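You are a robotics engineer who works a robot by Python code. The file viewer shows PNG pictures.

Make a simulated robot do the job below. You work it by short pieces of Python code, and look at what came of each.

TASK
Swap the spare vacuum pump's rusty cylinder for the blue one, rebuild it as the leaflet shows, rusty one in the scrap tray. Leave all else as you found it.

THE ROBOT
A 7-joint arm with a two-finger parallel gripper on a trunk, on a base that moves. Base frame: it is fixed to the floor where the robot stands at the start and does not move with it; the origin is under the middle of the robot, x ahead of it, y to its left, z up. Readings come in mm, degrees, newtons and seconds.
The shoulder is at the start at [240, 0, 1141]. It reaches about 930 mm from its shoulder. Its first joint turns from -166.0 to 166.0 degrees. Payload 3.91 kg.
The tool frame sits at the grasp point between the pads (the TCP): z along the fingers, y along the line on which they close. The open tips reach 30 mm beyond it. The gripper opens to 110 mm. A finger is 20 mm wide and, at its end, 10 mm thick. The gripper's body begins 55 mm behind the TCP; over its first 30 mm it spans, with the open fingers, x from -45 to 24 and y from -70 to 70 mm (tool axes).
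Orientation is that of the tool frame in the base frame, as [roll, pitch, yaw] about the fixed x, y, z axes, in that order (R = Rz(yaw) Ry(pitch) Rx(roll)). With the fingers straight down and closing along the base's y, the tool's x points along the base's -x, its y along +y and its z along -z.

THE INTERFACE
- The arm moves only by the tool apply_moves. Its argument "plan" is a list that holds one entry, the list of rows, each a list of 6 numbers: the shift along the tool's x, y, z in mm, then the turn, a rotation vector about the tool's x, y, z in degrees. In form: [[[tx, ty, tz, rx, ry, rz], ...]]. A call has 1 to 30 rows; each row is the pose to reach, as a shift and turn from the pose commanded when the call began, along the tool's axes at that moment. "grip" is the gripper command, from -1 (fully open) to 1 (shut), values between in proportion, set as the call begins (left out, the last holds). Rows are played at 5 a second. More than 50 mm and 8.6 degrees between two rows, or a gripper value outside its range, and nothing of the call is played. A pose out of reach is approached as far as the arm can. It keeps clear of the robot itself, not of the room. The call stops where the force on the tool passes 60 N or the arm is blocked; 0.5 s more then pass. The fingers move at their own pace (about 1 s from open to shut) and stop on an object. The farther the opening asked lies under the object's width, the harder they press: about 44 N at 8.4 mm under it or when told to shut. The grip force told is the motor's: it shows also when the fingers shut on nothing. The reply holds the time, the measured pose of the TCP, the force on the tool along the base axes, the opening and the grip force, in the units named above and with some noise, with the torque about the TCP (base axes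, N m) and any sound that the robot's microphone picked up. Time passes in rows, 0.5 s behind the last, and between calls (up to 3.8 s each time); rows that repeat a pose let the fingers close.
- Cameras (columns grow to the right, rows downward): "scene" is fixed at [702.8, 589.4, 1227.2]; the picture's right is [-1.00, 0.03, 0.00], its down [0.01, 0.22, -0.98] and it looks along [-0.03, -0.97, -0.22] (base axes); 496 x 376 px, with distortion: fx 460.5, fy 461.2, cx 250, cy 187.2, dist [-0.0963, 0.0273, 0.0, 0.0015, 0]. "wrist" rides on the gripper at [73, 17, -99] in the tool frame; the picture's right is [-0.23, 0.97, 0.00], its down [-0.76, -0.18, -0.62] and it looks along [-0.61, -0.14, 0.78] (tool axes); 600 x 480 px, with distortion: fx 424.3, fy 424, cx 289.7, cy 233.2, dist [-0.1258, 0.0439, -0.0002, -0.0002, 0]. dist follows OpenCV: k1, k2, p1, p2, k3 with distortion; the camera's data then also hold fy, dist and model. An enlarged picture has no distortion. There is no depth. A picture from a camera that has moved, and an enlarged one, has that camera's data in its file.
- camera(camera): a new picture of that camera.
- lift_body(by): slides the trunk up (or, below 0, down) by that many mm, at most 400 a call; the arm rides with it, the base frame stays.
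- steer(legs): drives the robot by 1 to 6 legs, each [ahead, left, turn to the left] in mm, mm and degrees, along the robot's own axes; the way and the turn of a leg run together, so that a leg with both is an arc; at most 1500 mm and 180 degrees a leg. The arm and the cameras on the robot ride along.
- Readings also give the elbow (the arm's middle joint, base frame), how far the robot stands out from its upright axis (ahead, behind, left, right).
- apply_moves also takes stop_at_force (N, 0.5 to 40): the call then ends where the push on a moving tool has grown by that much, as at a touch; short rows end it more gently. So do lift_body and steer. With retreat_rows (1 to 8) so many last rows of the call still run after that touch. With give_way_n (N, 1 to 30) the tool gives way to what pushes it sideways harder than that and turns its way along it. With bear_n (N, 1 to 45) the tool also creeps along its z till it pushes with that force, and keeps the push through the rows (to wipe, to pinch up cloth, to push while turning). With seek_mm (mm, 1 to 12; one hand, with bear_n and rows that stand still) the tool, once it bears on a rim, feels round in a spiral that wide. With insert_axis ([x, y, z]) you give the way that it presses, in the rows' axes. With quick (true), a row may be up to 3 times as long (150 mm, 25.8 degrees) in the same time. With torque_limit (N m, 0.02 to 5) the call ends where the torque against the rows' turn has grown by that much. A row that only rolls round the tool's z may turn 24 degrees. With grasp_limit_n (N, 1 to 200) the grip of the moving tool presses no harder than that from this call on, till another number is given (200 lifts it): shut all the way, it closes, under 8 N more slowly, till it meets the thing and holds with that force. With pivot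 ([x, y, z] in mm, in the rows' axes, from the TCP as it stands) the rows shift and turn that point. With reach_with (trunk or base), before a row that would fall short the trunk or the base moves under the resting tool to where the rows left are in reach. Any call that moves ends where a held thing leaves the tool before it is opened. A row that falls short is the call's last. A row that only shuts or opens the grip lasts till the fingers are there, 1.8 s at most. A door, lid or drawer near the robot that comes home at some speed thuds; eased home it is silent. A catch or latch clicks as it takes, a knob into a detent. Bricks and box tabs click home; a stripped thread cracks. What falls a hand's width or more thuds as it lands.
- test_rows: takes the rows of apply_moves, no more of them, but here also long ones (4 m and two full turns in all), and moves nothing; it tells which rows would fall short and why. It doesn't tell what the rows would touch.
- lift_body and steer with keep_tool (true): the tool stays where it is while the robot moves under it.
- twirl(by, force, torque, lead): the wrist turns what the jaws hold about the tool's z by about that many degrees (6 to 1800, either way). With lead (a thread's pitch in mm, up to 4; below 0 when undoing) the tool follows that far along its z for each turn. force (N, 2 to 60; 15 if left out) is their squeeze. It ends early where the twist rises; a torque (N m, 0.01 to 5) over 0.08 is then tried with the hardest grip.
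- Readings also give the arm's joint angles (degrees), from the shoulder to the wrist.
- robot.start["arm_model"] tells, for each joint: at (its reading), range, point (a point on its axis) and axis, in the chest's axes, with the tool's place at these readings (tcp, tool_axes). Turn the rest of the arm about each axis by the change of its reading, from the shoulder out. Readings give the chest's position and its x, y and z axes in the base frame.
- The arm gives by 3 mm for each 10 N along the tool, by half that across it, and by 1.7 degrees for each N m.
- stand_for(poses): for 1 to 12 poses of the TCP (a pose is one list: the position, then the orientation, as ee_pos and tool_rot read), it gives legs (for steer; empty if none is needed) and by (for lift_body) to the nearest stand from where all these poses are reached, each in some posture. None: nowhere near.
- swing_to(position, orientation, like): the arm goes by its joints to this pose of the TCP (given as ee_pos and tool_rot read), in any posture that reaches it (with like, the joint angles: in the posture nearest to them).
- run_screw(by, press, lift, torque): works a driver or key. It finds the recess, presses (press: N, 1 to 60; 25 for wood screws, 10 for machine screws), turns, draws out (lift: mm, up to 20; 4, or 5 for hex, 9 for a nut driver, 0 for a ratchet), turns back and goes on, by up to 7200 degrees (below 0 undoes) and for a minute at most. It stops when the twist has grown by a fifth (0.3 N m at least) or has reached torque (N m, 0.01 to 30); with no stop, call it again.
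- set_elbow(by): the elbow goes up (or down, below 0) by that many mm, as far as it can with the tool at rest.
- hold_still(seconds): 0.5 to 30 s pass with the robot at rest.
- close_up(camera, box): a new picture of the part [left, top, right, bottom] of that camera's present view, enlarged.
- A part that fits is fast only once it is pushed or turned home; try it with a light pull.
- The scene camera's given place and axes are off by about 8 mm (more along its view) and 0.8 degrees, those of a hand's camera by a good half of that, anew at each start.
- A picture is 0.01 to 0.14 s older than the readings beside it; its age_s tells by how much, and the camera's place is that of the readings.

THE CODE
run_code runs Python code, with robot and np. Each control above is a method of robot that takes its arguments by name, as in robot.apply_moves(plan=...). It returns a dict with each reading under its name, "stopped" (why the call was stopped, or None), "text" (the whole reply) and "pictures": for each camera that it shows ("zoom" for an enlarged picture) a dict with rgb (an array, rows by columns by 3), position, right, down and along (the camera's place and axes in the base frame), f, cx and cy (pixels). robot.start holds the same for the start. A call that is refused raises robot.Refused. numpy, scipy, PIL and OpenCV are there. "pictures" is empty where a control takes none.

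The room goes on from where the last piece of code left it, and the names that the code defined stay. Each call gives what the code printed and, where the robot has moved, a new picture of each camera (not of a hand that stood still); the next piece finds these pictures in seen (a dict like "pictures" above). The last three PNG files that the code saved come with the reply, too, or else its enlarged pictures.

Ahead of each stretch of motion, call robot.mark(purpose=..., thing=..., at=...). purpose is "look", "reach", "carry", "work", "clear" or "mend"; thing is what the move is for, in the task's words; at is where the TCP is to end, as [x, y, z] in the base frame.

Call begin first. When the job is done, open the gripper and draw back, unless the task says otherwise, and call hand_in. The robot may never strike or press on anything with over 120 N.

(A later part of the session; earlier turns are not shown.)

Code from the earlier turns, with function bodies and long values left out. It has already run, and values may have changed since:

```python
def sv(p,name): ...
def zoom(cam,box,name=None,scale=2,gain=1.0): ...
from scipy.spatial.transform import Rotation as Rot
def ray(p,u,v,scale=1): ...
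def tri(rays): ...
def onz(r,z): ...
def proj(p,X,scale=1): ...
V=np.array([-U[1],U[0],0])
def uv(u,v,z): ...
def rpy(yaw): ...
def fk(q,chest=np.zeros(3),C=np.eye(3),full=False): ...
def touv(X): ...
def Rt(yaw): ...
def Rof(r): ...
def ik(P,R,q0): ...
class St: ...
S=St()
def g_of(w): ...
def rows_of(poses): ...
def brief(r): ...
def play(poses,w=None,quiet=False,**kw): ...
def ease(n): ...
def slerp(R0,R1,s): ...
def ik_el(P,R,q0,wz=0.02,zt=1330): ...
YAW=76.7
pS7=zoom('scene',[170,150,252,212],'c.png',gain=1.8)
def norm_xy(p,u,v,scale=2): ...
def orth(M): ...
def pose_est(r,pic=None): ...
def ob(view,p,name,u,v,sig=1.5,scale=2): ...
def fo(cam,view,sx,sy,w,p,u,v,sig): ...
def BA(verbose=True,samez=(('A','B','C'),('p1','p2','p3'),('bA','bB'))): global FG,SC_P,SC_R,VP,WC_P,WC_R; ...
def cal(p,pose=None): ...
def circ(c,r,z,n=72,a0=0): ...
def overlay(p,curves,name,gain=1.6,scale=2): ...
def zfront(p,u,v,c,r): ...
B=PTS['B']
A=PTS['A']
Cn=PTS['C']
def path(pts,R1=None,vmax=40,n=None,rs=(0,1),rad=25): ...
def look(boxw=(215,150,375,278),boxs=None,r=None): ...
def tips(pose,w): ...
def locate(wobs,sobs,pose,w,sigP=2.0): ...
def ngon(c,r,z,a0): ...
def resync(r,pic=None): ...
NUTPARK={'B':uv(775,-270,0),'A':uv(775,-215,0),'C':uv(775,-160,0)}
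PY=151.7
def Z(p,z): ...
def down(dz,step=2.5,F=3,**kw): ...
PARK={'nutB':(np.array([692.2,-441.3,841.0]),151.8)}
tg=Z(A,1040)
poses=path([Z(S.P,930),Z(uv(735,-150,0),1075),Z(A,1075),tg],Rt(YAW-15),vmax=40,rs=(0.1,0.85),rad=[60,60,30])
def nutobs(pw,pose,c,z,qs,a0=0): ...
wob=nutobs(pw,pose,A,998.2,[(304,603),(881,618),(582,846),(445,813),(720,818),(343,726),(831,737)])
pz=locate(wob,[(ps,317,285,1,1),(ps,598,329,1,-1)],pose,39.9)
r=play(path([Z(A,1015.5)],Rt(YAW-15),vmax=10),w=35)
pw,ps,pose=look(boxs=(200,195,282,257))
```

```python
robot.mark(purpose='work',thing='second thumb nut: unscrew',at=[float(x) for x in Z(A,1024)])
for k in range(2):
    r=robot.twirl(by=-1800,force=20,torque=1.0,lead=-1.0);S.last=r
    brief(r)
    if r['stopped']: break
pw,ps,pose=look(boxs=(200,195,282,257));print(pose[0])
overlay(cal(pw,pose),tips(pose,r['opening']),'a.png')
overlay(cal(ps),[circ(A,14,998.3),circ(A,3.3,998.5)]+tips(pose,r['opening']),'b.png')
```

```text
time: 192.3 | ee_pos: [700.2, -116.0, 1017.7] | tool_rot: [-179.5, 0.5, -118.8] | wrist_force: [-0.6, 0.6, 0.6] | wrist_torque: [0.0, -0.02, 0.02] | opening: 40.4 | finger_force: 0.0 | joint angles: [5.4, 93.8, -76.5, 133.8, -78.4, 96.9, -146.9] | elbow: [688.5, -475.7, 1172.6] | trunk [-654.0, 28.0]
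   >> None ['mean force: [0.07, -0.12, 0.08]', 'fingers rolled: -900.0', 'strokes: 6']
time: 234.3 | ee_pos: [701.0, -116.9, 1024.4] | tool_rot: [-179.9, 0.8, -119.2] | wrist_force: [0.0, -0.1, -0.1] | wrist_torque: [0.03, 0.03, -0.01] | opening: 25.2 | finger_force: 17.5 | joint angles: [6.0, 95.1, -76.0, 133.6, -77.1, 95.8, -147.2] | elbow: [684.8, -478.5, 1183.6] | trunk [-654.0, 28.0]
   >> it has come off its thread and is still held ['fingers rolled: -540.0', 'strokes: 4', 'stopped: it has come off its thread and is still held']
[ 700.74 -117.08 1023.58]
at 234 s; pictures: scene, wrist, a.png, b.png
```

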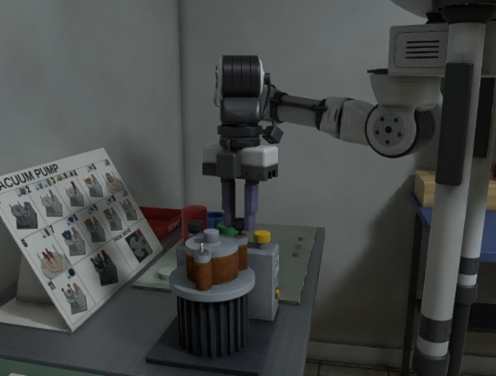

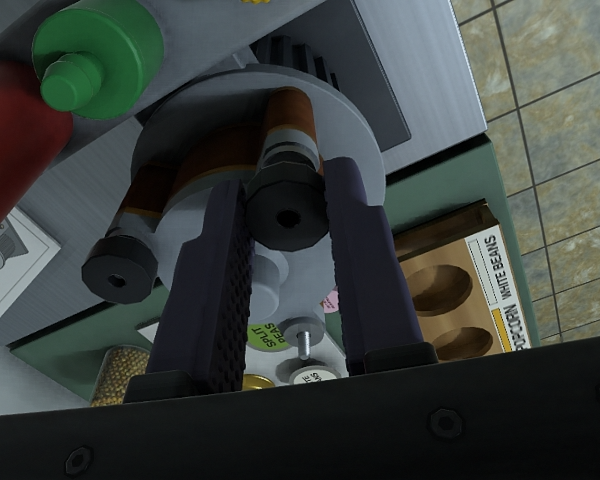

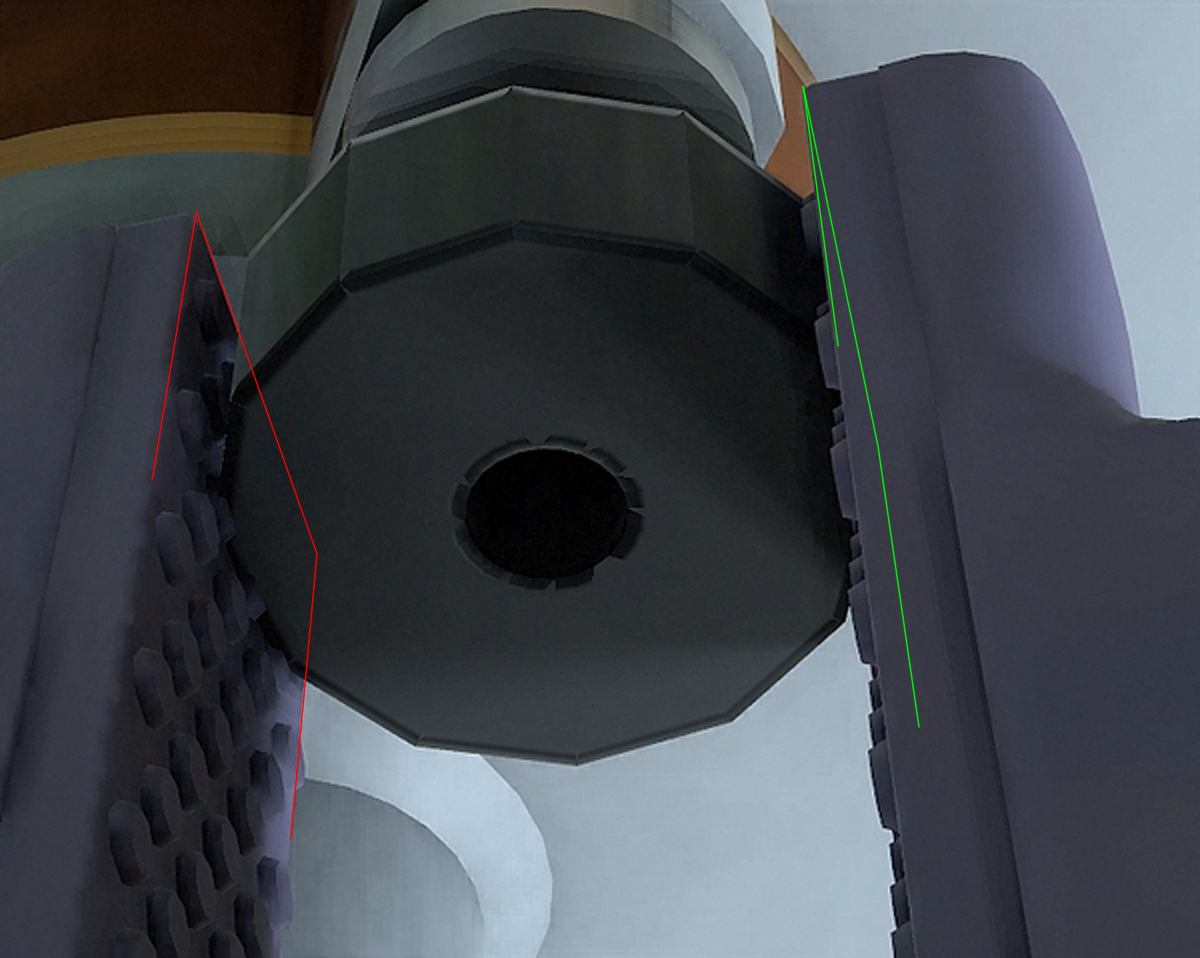

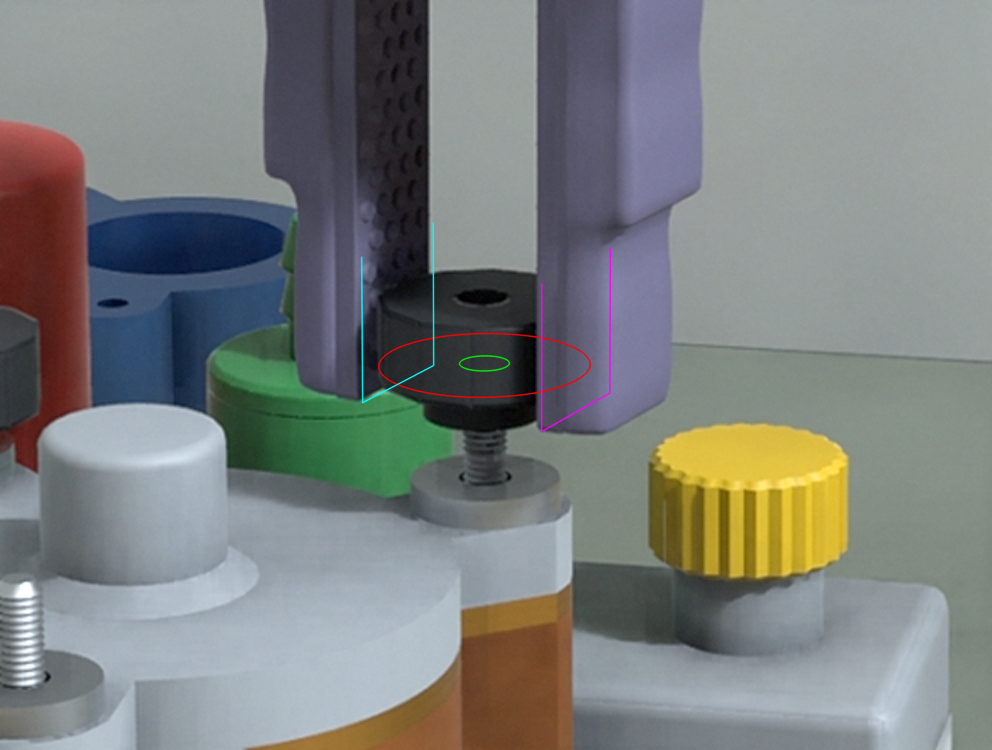

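```python
resync(r,pw)
pk=NUTPARK['A'];zt=808.2+31.8
robot.mark(purpose='carry',thing='second thumb nut to the mat',at=[float(x) for x in Z(pk,zt)])
poses=path([Z(S.P,1070),Z(uv(755,-140,0),1070),Z(pk,960),Z(pk,zt+6)],Rt(PY),vmax=40,rs=(0.08,0.85),rad=[30,60,60])
r=play(poses)
r=down(11,step=2.2)
pw,ps,pose=look();print(pose[0])
overlay(cal(pw,pose),tips(pose,r['opening']),'a.png',gain=3)
```

```text
time: 238.1 | ee_pos: [705.7, -387.1, 845.2] | tool_rot: [179.9, -0.4, 151.7] | wrist_force: [-0.5, -0.9, -0.1] | wrist_torque: [-0.02, -0.03, 0.01] | opening: 25.1 | finger_force: 42.2 | joint angles: [53.5, 84.9, -104.1, 134.3, -103.3, 83.6, -104.8] | elbow: [439.1, -624.9, 1098.2] | trunk [-654.0, 28.0]
   >> None ["joints allow a turn about the tool's z of: [290.0, -70.0]"]
   meas-cmd [ 0.95  0.42 -0.8 ]
time: 239.5 | ee_pos: [707.3, -387.2, 839.4] | tool_rot: [-180.0, -0.4, 151.8] | wrist_force: [-0.8, -0.5, -0.5] | wrist_torque: [0.04, 0.0, -0.03] | opening: 25.1 | finger_force: 42.4 | joint angles: [53.5, 84.7, -105.0, 134.1, -104.1, 83.1, -104.9] | elbow: [440.0, -626.3, 1096.3] | trunk [-655.0, 28.0]
   >> stopped in row 4: the force on the tool changed by as much as was asked; the commanded pose now lies on the row's line, as far along as the tool got ["joints allow a turn about the tool's z of: [290.0, -70.0]", "stopped in row 4: the force on the tool changed by as much as was asked; the commanded pose now lies on the row's line, as far along as the tool got"]
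   meas-cmd [2.55 0.32 4.4 ]
[ 706.9  -387.78  839.8 ]
at 240 s; pictures: scene, wrist, a.png
```

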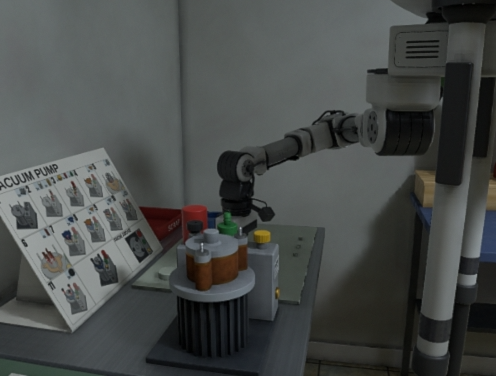

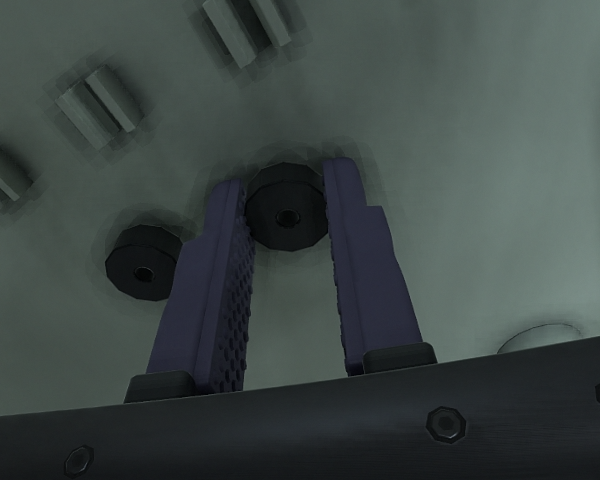

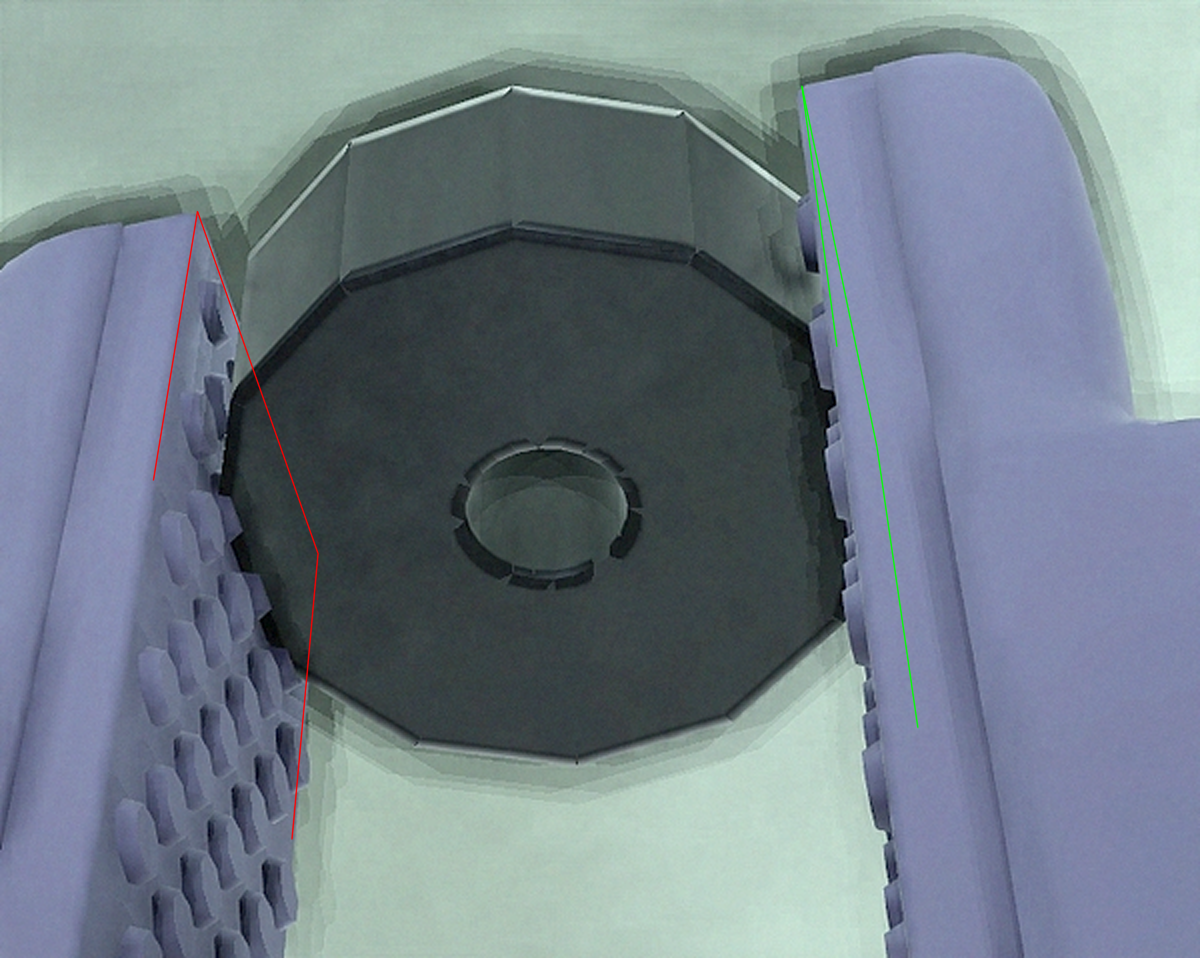

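```python
c7=cal(pS7)
o=ray(c7,295,708,2);RED=o[0]+o[1]*((-16.2-o[0]@V)/(o[1]@V));rr=(449-141)/2/2/c7['f']*((RED-SC_P)@SC_R[:,2])
print('red',touv(RED),rr,'gap to C axis',np.linalg.norm((RED-Cn)[:2])-rr)
PARK['nutA']=(np.array([706.8,-387.5,839.8]),151.8)
S.P=np.array([706.3,-387.5,839.7]);S.R=Rof(r)
robot.mark(purpose='clear',thing='second thumb nut',at=[float(x) for x in Z(S.P,870)])
r=play([(S.P,S.R)],w=40,quiet=True)
robot.mark(purpose='reach',thing='third thumb nut',at=[float(x) for x in Z(Cn,1015.5)])
poses=path([Z(S.P,930),Z(uv(770,-140,0),1075),Z(Cn,1075),Z(Cn,1040)],Rt(YAW-15),vmax=40,rs=(0.1,0.85),rad=[60,60,30])
print(len(poses));r=play(poses)
pw,ps,pose=look(boxw=(215,100,375,228),boxs=(155,190,237,252));print(pose[0])
overlay(cal(pw,pose),[ngon(Cn,14,998.3,0),circ(Cn,3.3,998.5)]+tips(pose,r['opening']),'a.png')
overlay(cal(ps),[circ(Cn,14,998.3),circ(Cn,3.3,998.5)]+tips(pose,r['opening']),'b.png')
```

```text
red [ 807.07  -16.2  1003.1 ] 22.652919752201164 gap to C axis 45.3226720314318
18
time: 244.4 | ee_pos: [771.4, -133.3, 1038.1] | tool_rot: [-180.0, -0.1, 61.5] | wrist_force: [0.4, 0.3, 0.3] | wrist_torque: [-0.03, 0.01, -0.01] | opening: 40.1 | finger_force: 0.0 | joint angles: [8.8, 108.7, -83.3, 121.8, -70.7, 85.6, 16.6] | elbow: [661.6, -477.7, 1259.9] | trunk [-655.0, 28.0]
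   >> None ["joints allow a turn about the tool's z of: [160.0, -190.0]"]
   meas-cmd [-3.62  0.48 -1.9 ]
[ 772.05 -133.25 1037.99]
at 244 s; pictures: scene, wrist, a.png, b.png
```

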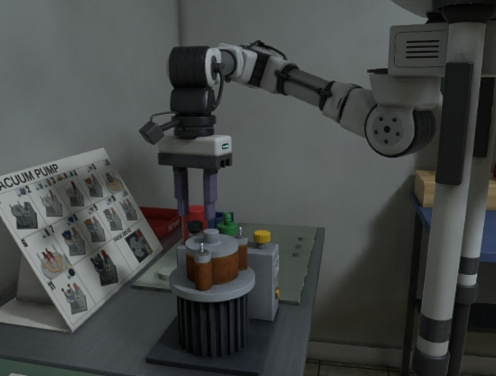

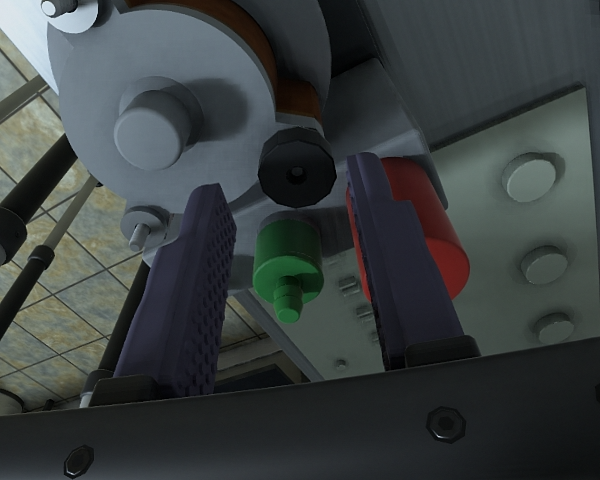

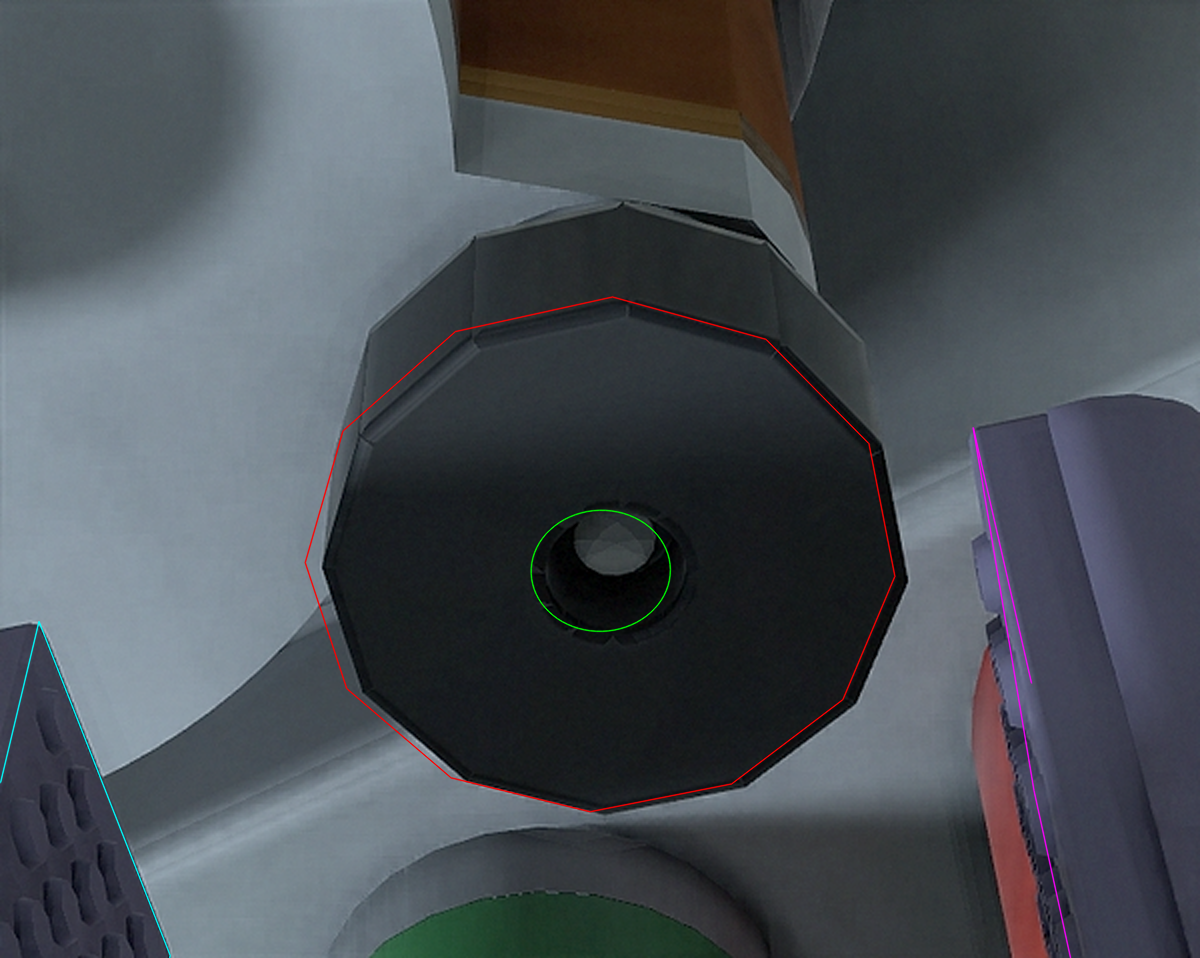

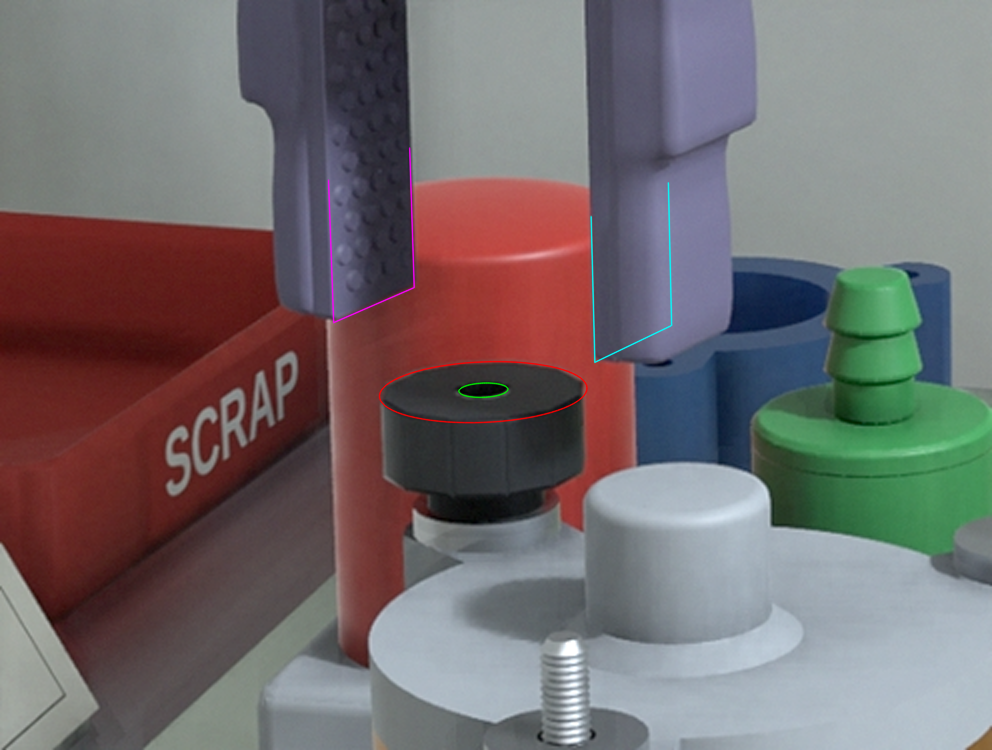

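```python
wob=nutobs(pw,pose,Cn,998.2,[(322,568),(907,580),(606,815),(466,781),(747,787),(363,693),(856,703)])
pz=locate(wob,[(ps,335,319,1,1),(ps,595,362,1,-1)],pose,40.1)
print(pz[0],pz[0]-S.P,Rot.from_matrix(pz[1]).as_euler('xyz',degrees=True))
S.P=pz[0]+0.2*(S.P-pz[0]);S.R=pz[1]
r=play(path([Z(Cn,1015.8)],Rt(YAW-15),vmax=10),w=35)
pw,ps,pose=look(boxs=(155,190,237,252));print(pose[0])
overlay(cal(pw,(Z(Cn,1015.8),pose[1])),[ngon(Cn,14,998.3,0),circ(Cn,3.3,998.5)],'a.png')
overlay(cal(ps),[circ(Cn,14,998.3),circ(Cn,3.3,998.5)]+tips((Z(Cn,1015.8),pose[1]),r['opening']),'b.png')
```

```text
resid [ 0.04 -0.25  0.56  0.17 -0.41 -0.07  0.16  0.04 -0.45  0.   -0.   -0.2
  0.2   0.03 -0.62  0.91  0.12 -0.65]
[ 771.84 -132.3  1038.39] [-3.18  1.48 -1.61] [179.94  -0.13  61.48]
time: 245.8 | ee_pos: [774.6, -134.1, 1017.8] | tool_rot: [-179.9, -0.2, 62.1] | wrist_force: [0.3, -0.6, -0.9] | wrist_torque: [-0.02, -0.03, 0.0] | opening: 34.7 | finger_force: 0.1 | joint angles: [8.4, 107.4, -86.0, 122.3, -73.2, 84.1, 16.4] | elbow: [668.8, -479.8, 1251.2] | trunk [-655.0, 28.0]
   >> None ["joints allow a turn about the tool's z of: [160.0, -190.0]"]
   meas-cmd [-0.42 -0.32  2.  ]
[ 774.81 -134.54 1017.39]
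at 246 s; pictures: scene, wrist, a.png, b.png
```

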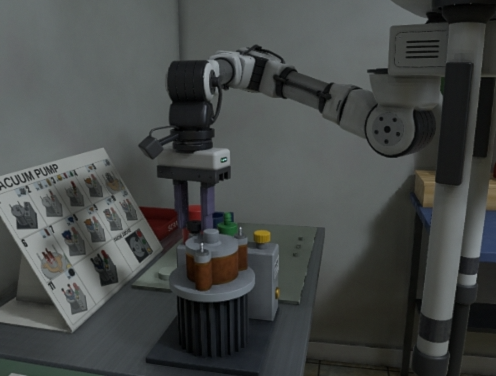

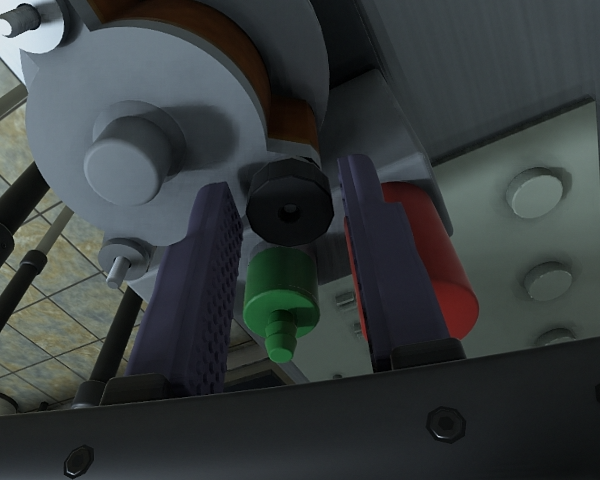

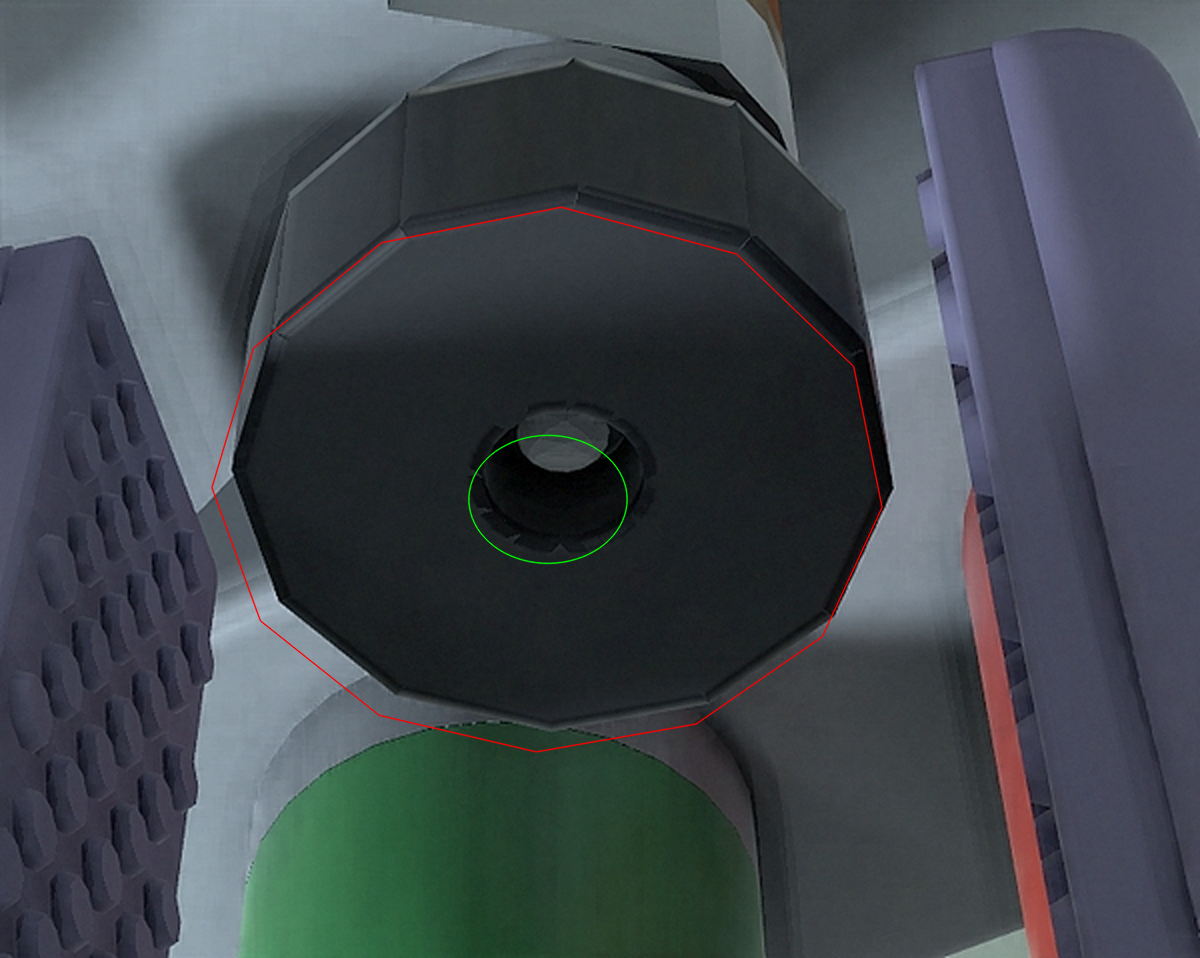

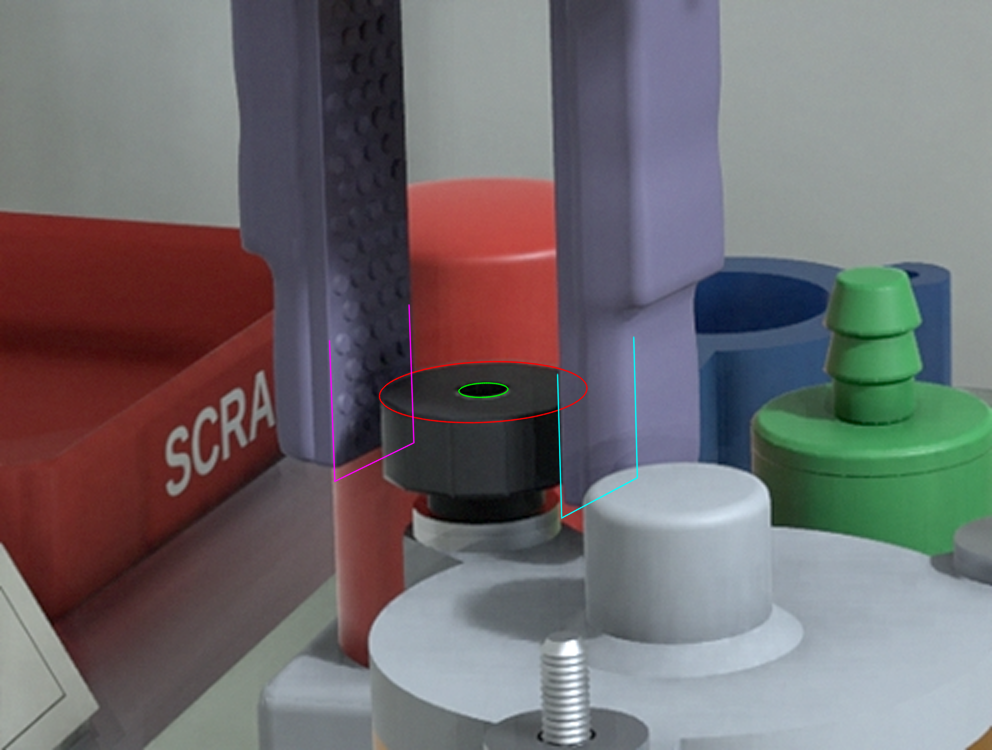

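```python
robot.mark(purpose='work',thing='third thumb nut: unscrew',at=[float(x) for x in Z(Cn,1025)])
for k in range(2):
    r=robot.twirl(by=-1800,force=20,torque=1.0,lead=-1.0);S.last=r
    brief(r)
    if r['stopped']: break
pw,ps,pose=look(boxs=(155,190,237,252));print(pose[0])
overlay(cal(pw,pose),tips(pose,r['opening']),'a.png')
overlay(cal(ps),[circ(Cn,14,998.3),circ(Cn,3.3,998.5)]+tips(pose,r['opening']),'b.png')
```

```text
time: 319.8 | ee_pos: [775.5, -135.5, 1021.2] | tool_rot: [-179.8, 0.2, -128.3] | wrist_force: [0.2, -0.1, -0.4] | wrist_torque: [0.01, -0.02, -0.03] | opening: 40.5 | finger_force: 0.0 | joint angles: [7.2, 96.7, -79.8, 122.3, -79.1, 94.9, -150.8] | elbow: [684.9, -484.4, 1185.5] | trunk [-655.0, 28.0]
   >> None ['mean force: [0.23, 0.04, -0.15]', 'fingers rolled: -1070.0', 'strokes: 7']
time: 362.2 | ee_pos: [775.4, -135.3, 1026.1] | tool_rot: [179.4, 0.0, -128.7] | wrist_force: [0.2, -0.5, 0.8] | wrist_torque: [-0.02, 0.0, -0.01] | opening: 25.5 | finger_force: 16.7 | joint angles: [7.2, 96.7, -78.9, 121.6, -77.9, 95.5, -150.9] | elbow: [679.5, -484.4, 1191.3] | trunk [-655.0, 28.0]
   >> it has come off its thread and is still held ['fingers rolled: -540.0', 'strokes: 4', 'stopped: it has come off its thread and is still held']
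[ 775.65 -135.51 1025.51]
at 362 s; pictures: scene, wrist, a.png, b.png
```

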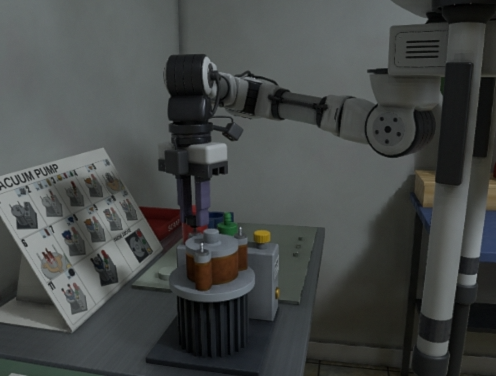

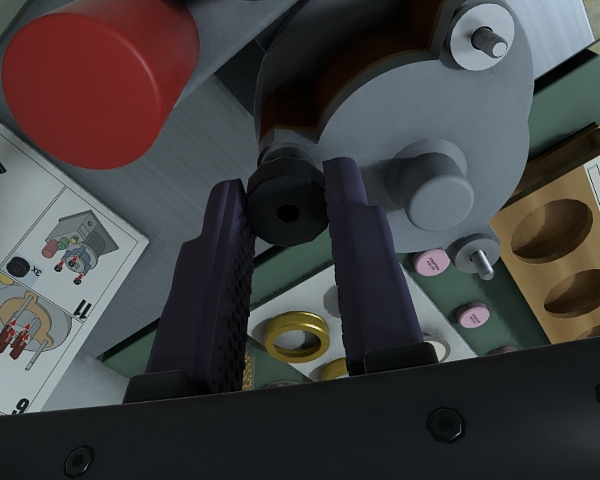

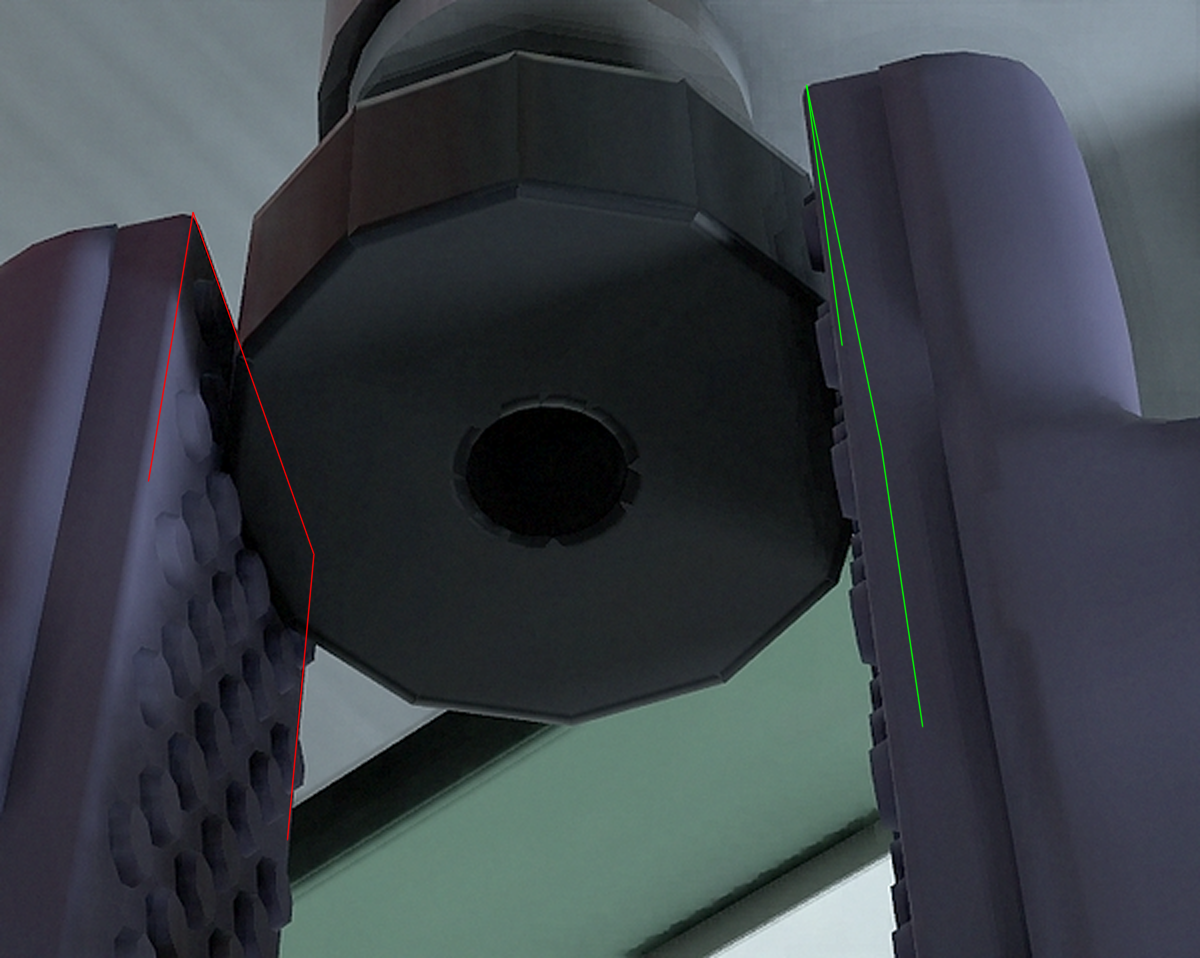

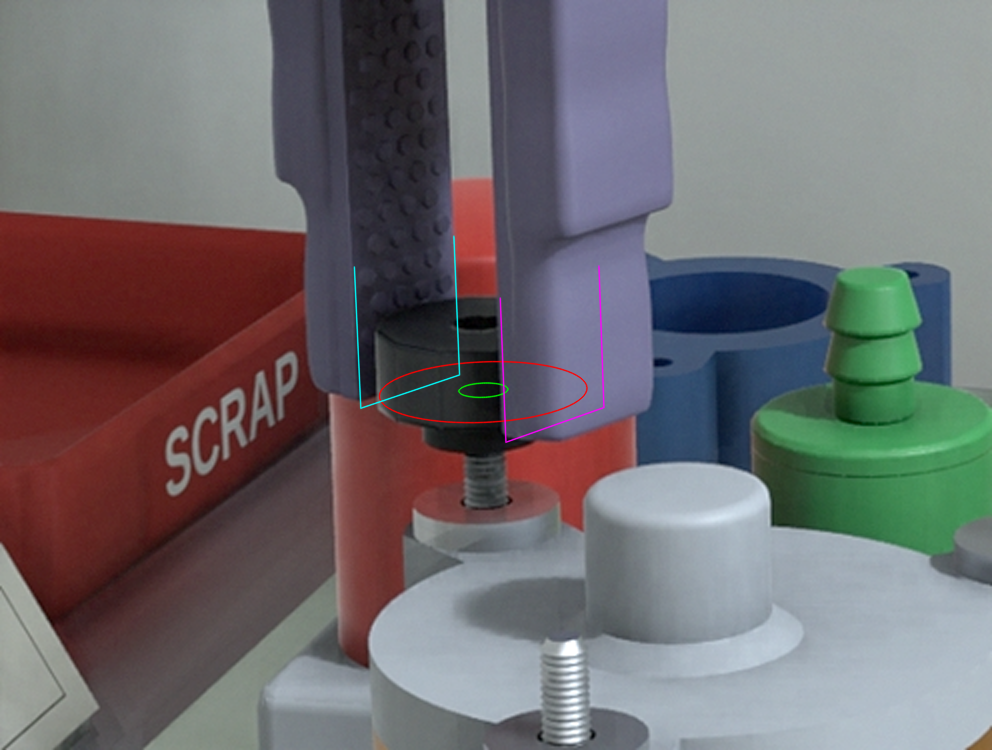

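```python
resync(r,pw)
pk=NUTPARK['C'];zt=808.0+34.1
robot.mark(purpose='carry',thing='third thumb nut to the mat',at=[float(x) for x in Z(pk,zt)])
poses=path([Z(S.P,1070),Z(uv(778,-135,0),1070),Z(pk,950),Z(pk,zt+6)],Rt(PY),vmax=40,rs=(0.08,0.85),rad=[30,55,50])
r=play(poses)
r=down(11,step=2.2)
pw,ps,pose=look();print(pose[0])
overlay(cal(pw,pose),tips(pose,r['opening']),'a.png',gain=3)
ps=zoom('scene',[172,215,256,279],'b.png',gain=1.6)
```

```text
time: 365.8 | ee_pos: [718.5, -334.8, 849.6] | tool_rot: [179.9, -0.1, 151.8] | wrist_force: [0.3, 0.9, 0.4] | wrist_torque: [0.05, -0.04, -0.01] | opening: 24.9 | finger_force: 42.3 | joint angles: [44.1, 86.2, -104.3, 135.0, -102.8, 82.6, -94.9] | elbow: [496.6, -610.8, 1104.4] | trunk [-655.0, 28.0]
   >> None ["joints allow a turn about the tool's z of: [280.0, -80.0]"]
   meas-cmd [ 1.09 -0.8   1.5 ]
time: 367.2 | ee_pos: [718.6, -334.0, 842.6] | tool_rot: [179.9, -0.2, 151.8] | wrist_force: [-0.2, -0.7, 0.8] | wrist_torque: [0.01, -0.01, 0.0] | opening: 24.9 | finger_force: 42.4 | joint angles: [44.0, 85.8, -105.2, 135.0, -103.6, 82.2, -94.7] | elbow: [495.6, -612.3, 1104.8] | trunk [-655.0, 28.0]
   >> stopped in row 5: the force on the tool changed by as much as was asked; the commanded pose now lies on the row's line, as far along as the tool got ["joints allow a turn about the tool's z of: [280.0, -80.0]", "stopped in row 5: the force on the tool changed by as much as was asked; the commanded pose now lies on the row's line, as far along as the tool got"]
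   meas-cmd [ 1.19 -0.    5.5 ]
[ 718.64 -332.88  842.31]
at 367 s; pictures: scene, wrist, a.png, b.png
```

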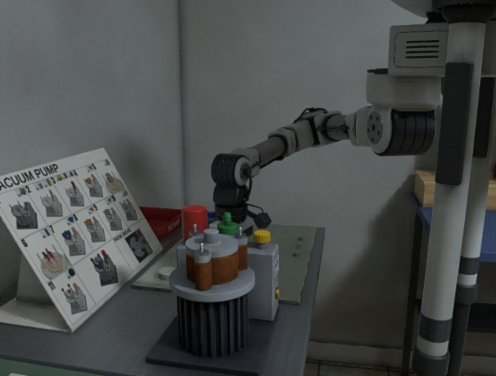

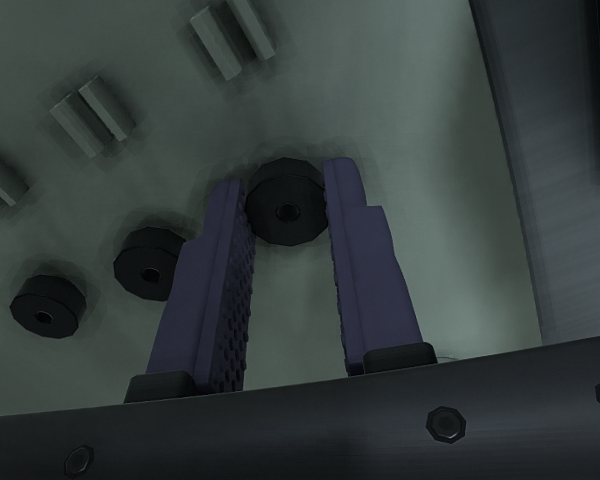

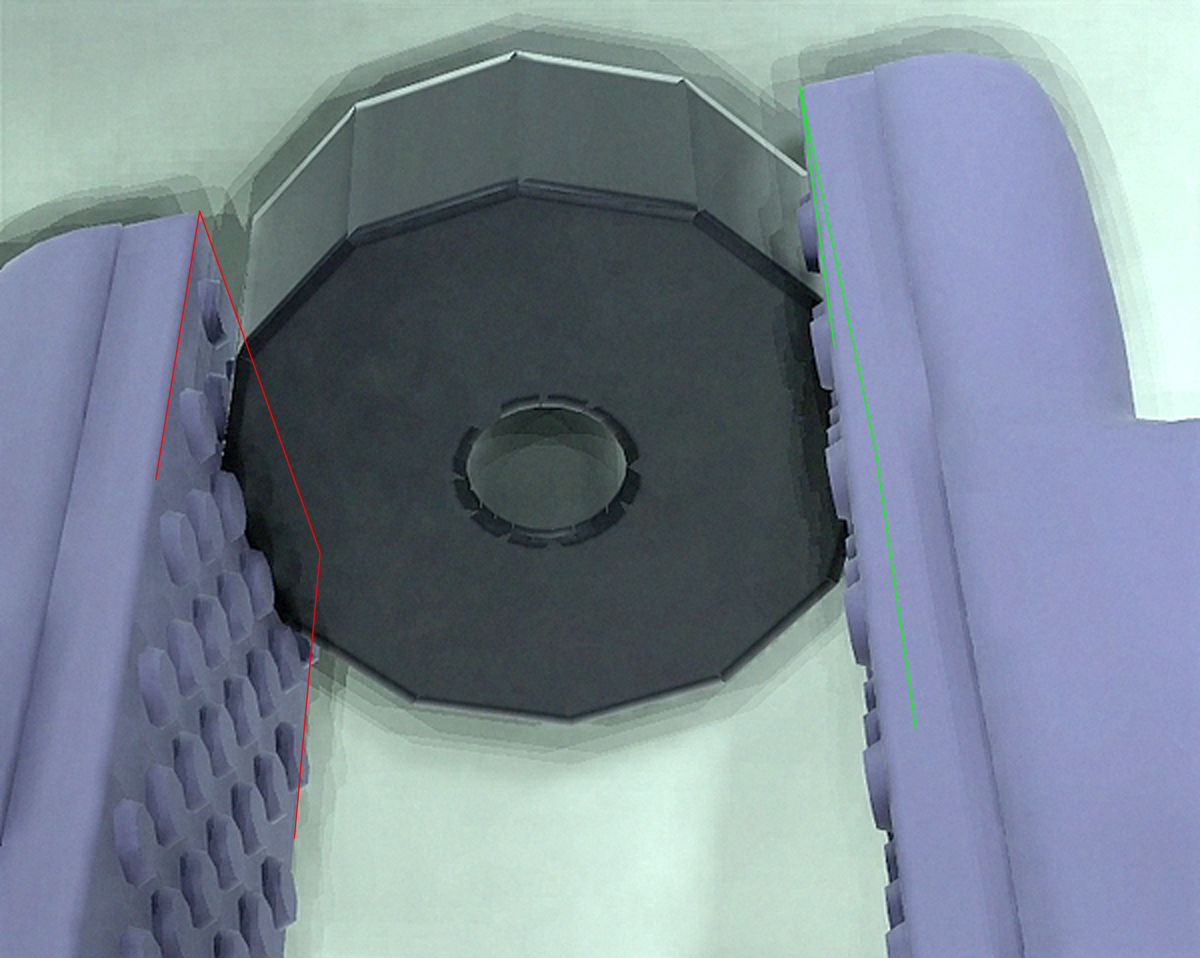

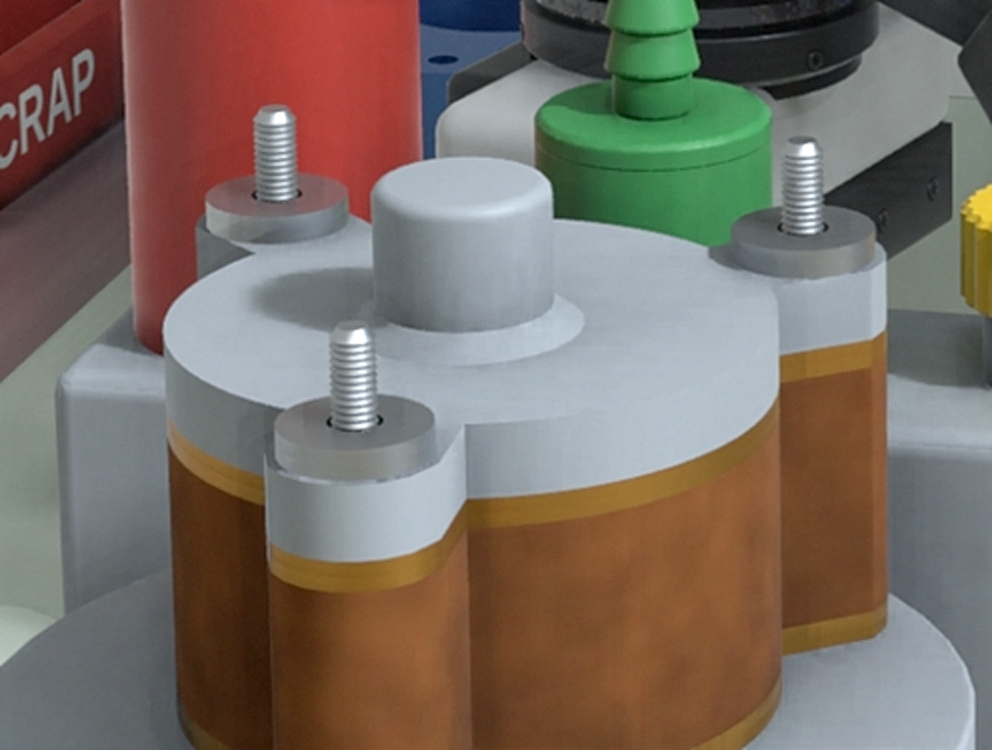

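```python
PARK['nutC']=(np.array([718.6,-333.7,842.4]),151.8)
S.P=np.array([718.3,-333.8,842.3]);S.R=Rof(r)
robot.mark(purpose='clear',thing='third thumb nut',at=[float(x) for x in Z(S.P,870)])
r=play([(S.P,S.R)],w=34,quiet=True)
robot.mark(purpose='reach',thing='first washer',at=[float(x) for x in Z(B,1009)])
poses=path([Z(S.P,930),Z(uv(770,-135,0),1065),Z(B,1065),Z(B,1020)],Rt(PY),vmax=40,rad=[60,55,28])
print(len(poses));r=play(poses)
pw,ps,pose=look(boxs=(165,205,247,267));print(pose[0])
overlay(cal(pw,pose),[circ(B,10,982.3),circ(B,1.7,995)]+tips(pose,r['opening']),'a.png')
overlay(cal(ps),[circ(B,10,982.3),circ(B,1.7,995)]+tips(pose,r['opening']),'b.png')
```

```text
16
time: 371.6 | ee_pos: [755.6, -43.7, 1021.2] | tool_rot: [-179.9, 0.3, 151.9] | wrist_force: [0.2, 0.1, 0.0] | wrist_torque: [0.02, -0.01, -0.02] | opening: 34.0 | finger_force: 0.2 | joint angles: [-6.5, 108.8, -86.7, 117.6, -72.0, 84.4, -63.4] | elbow: [711.4, -400.1, 1253.2] | trunk [-655.0, 28.0]
   >> None ["joints allow a turn about the tool's z of: [240.0, -110.0]"]
   meas-cmd [-1.8  -0.08  1.2 ]
[ 756.08  -42.74 1021.61]
at 372 s; pictures: scene, wrist, a.png, b.png
```

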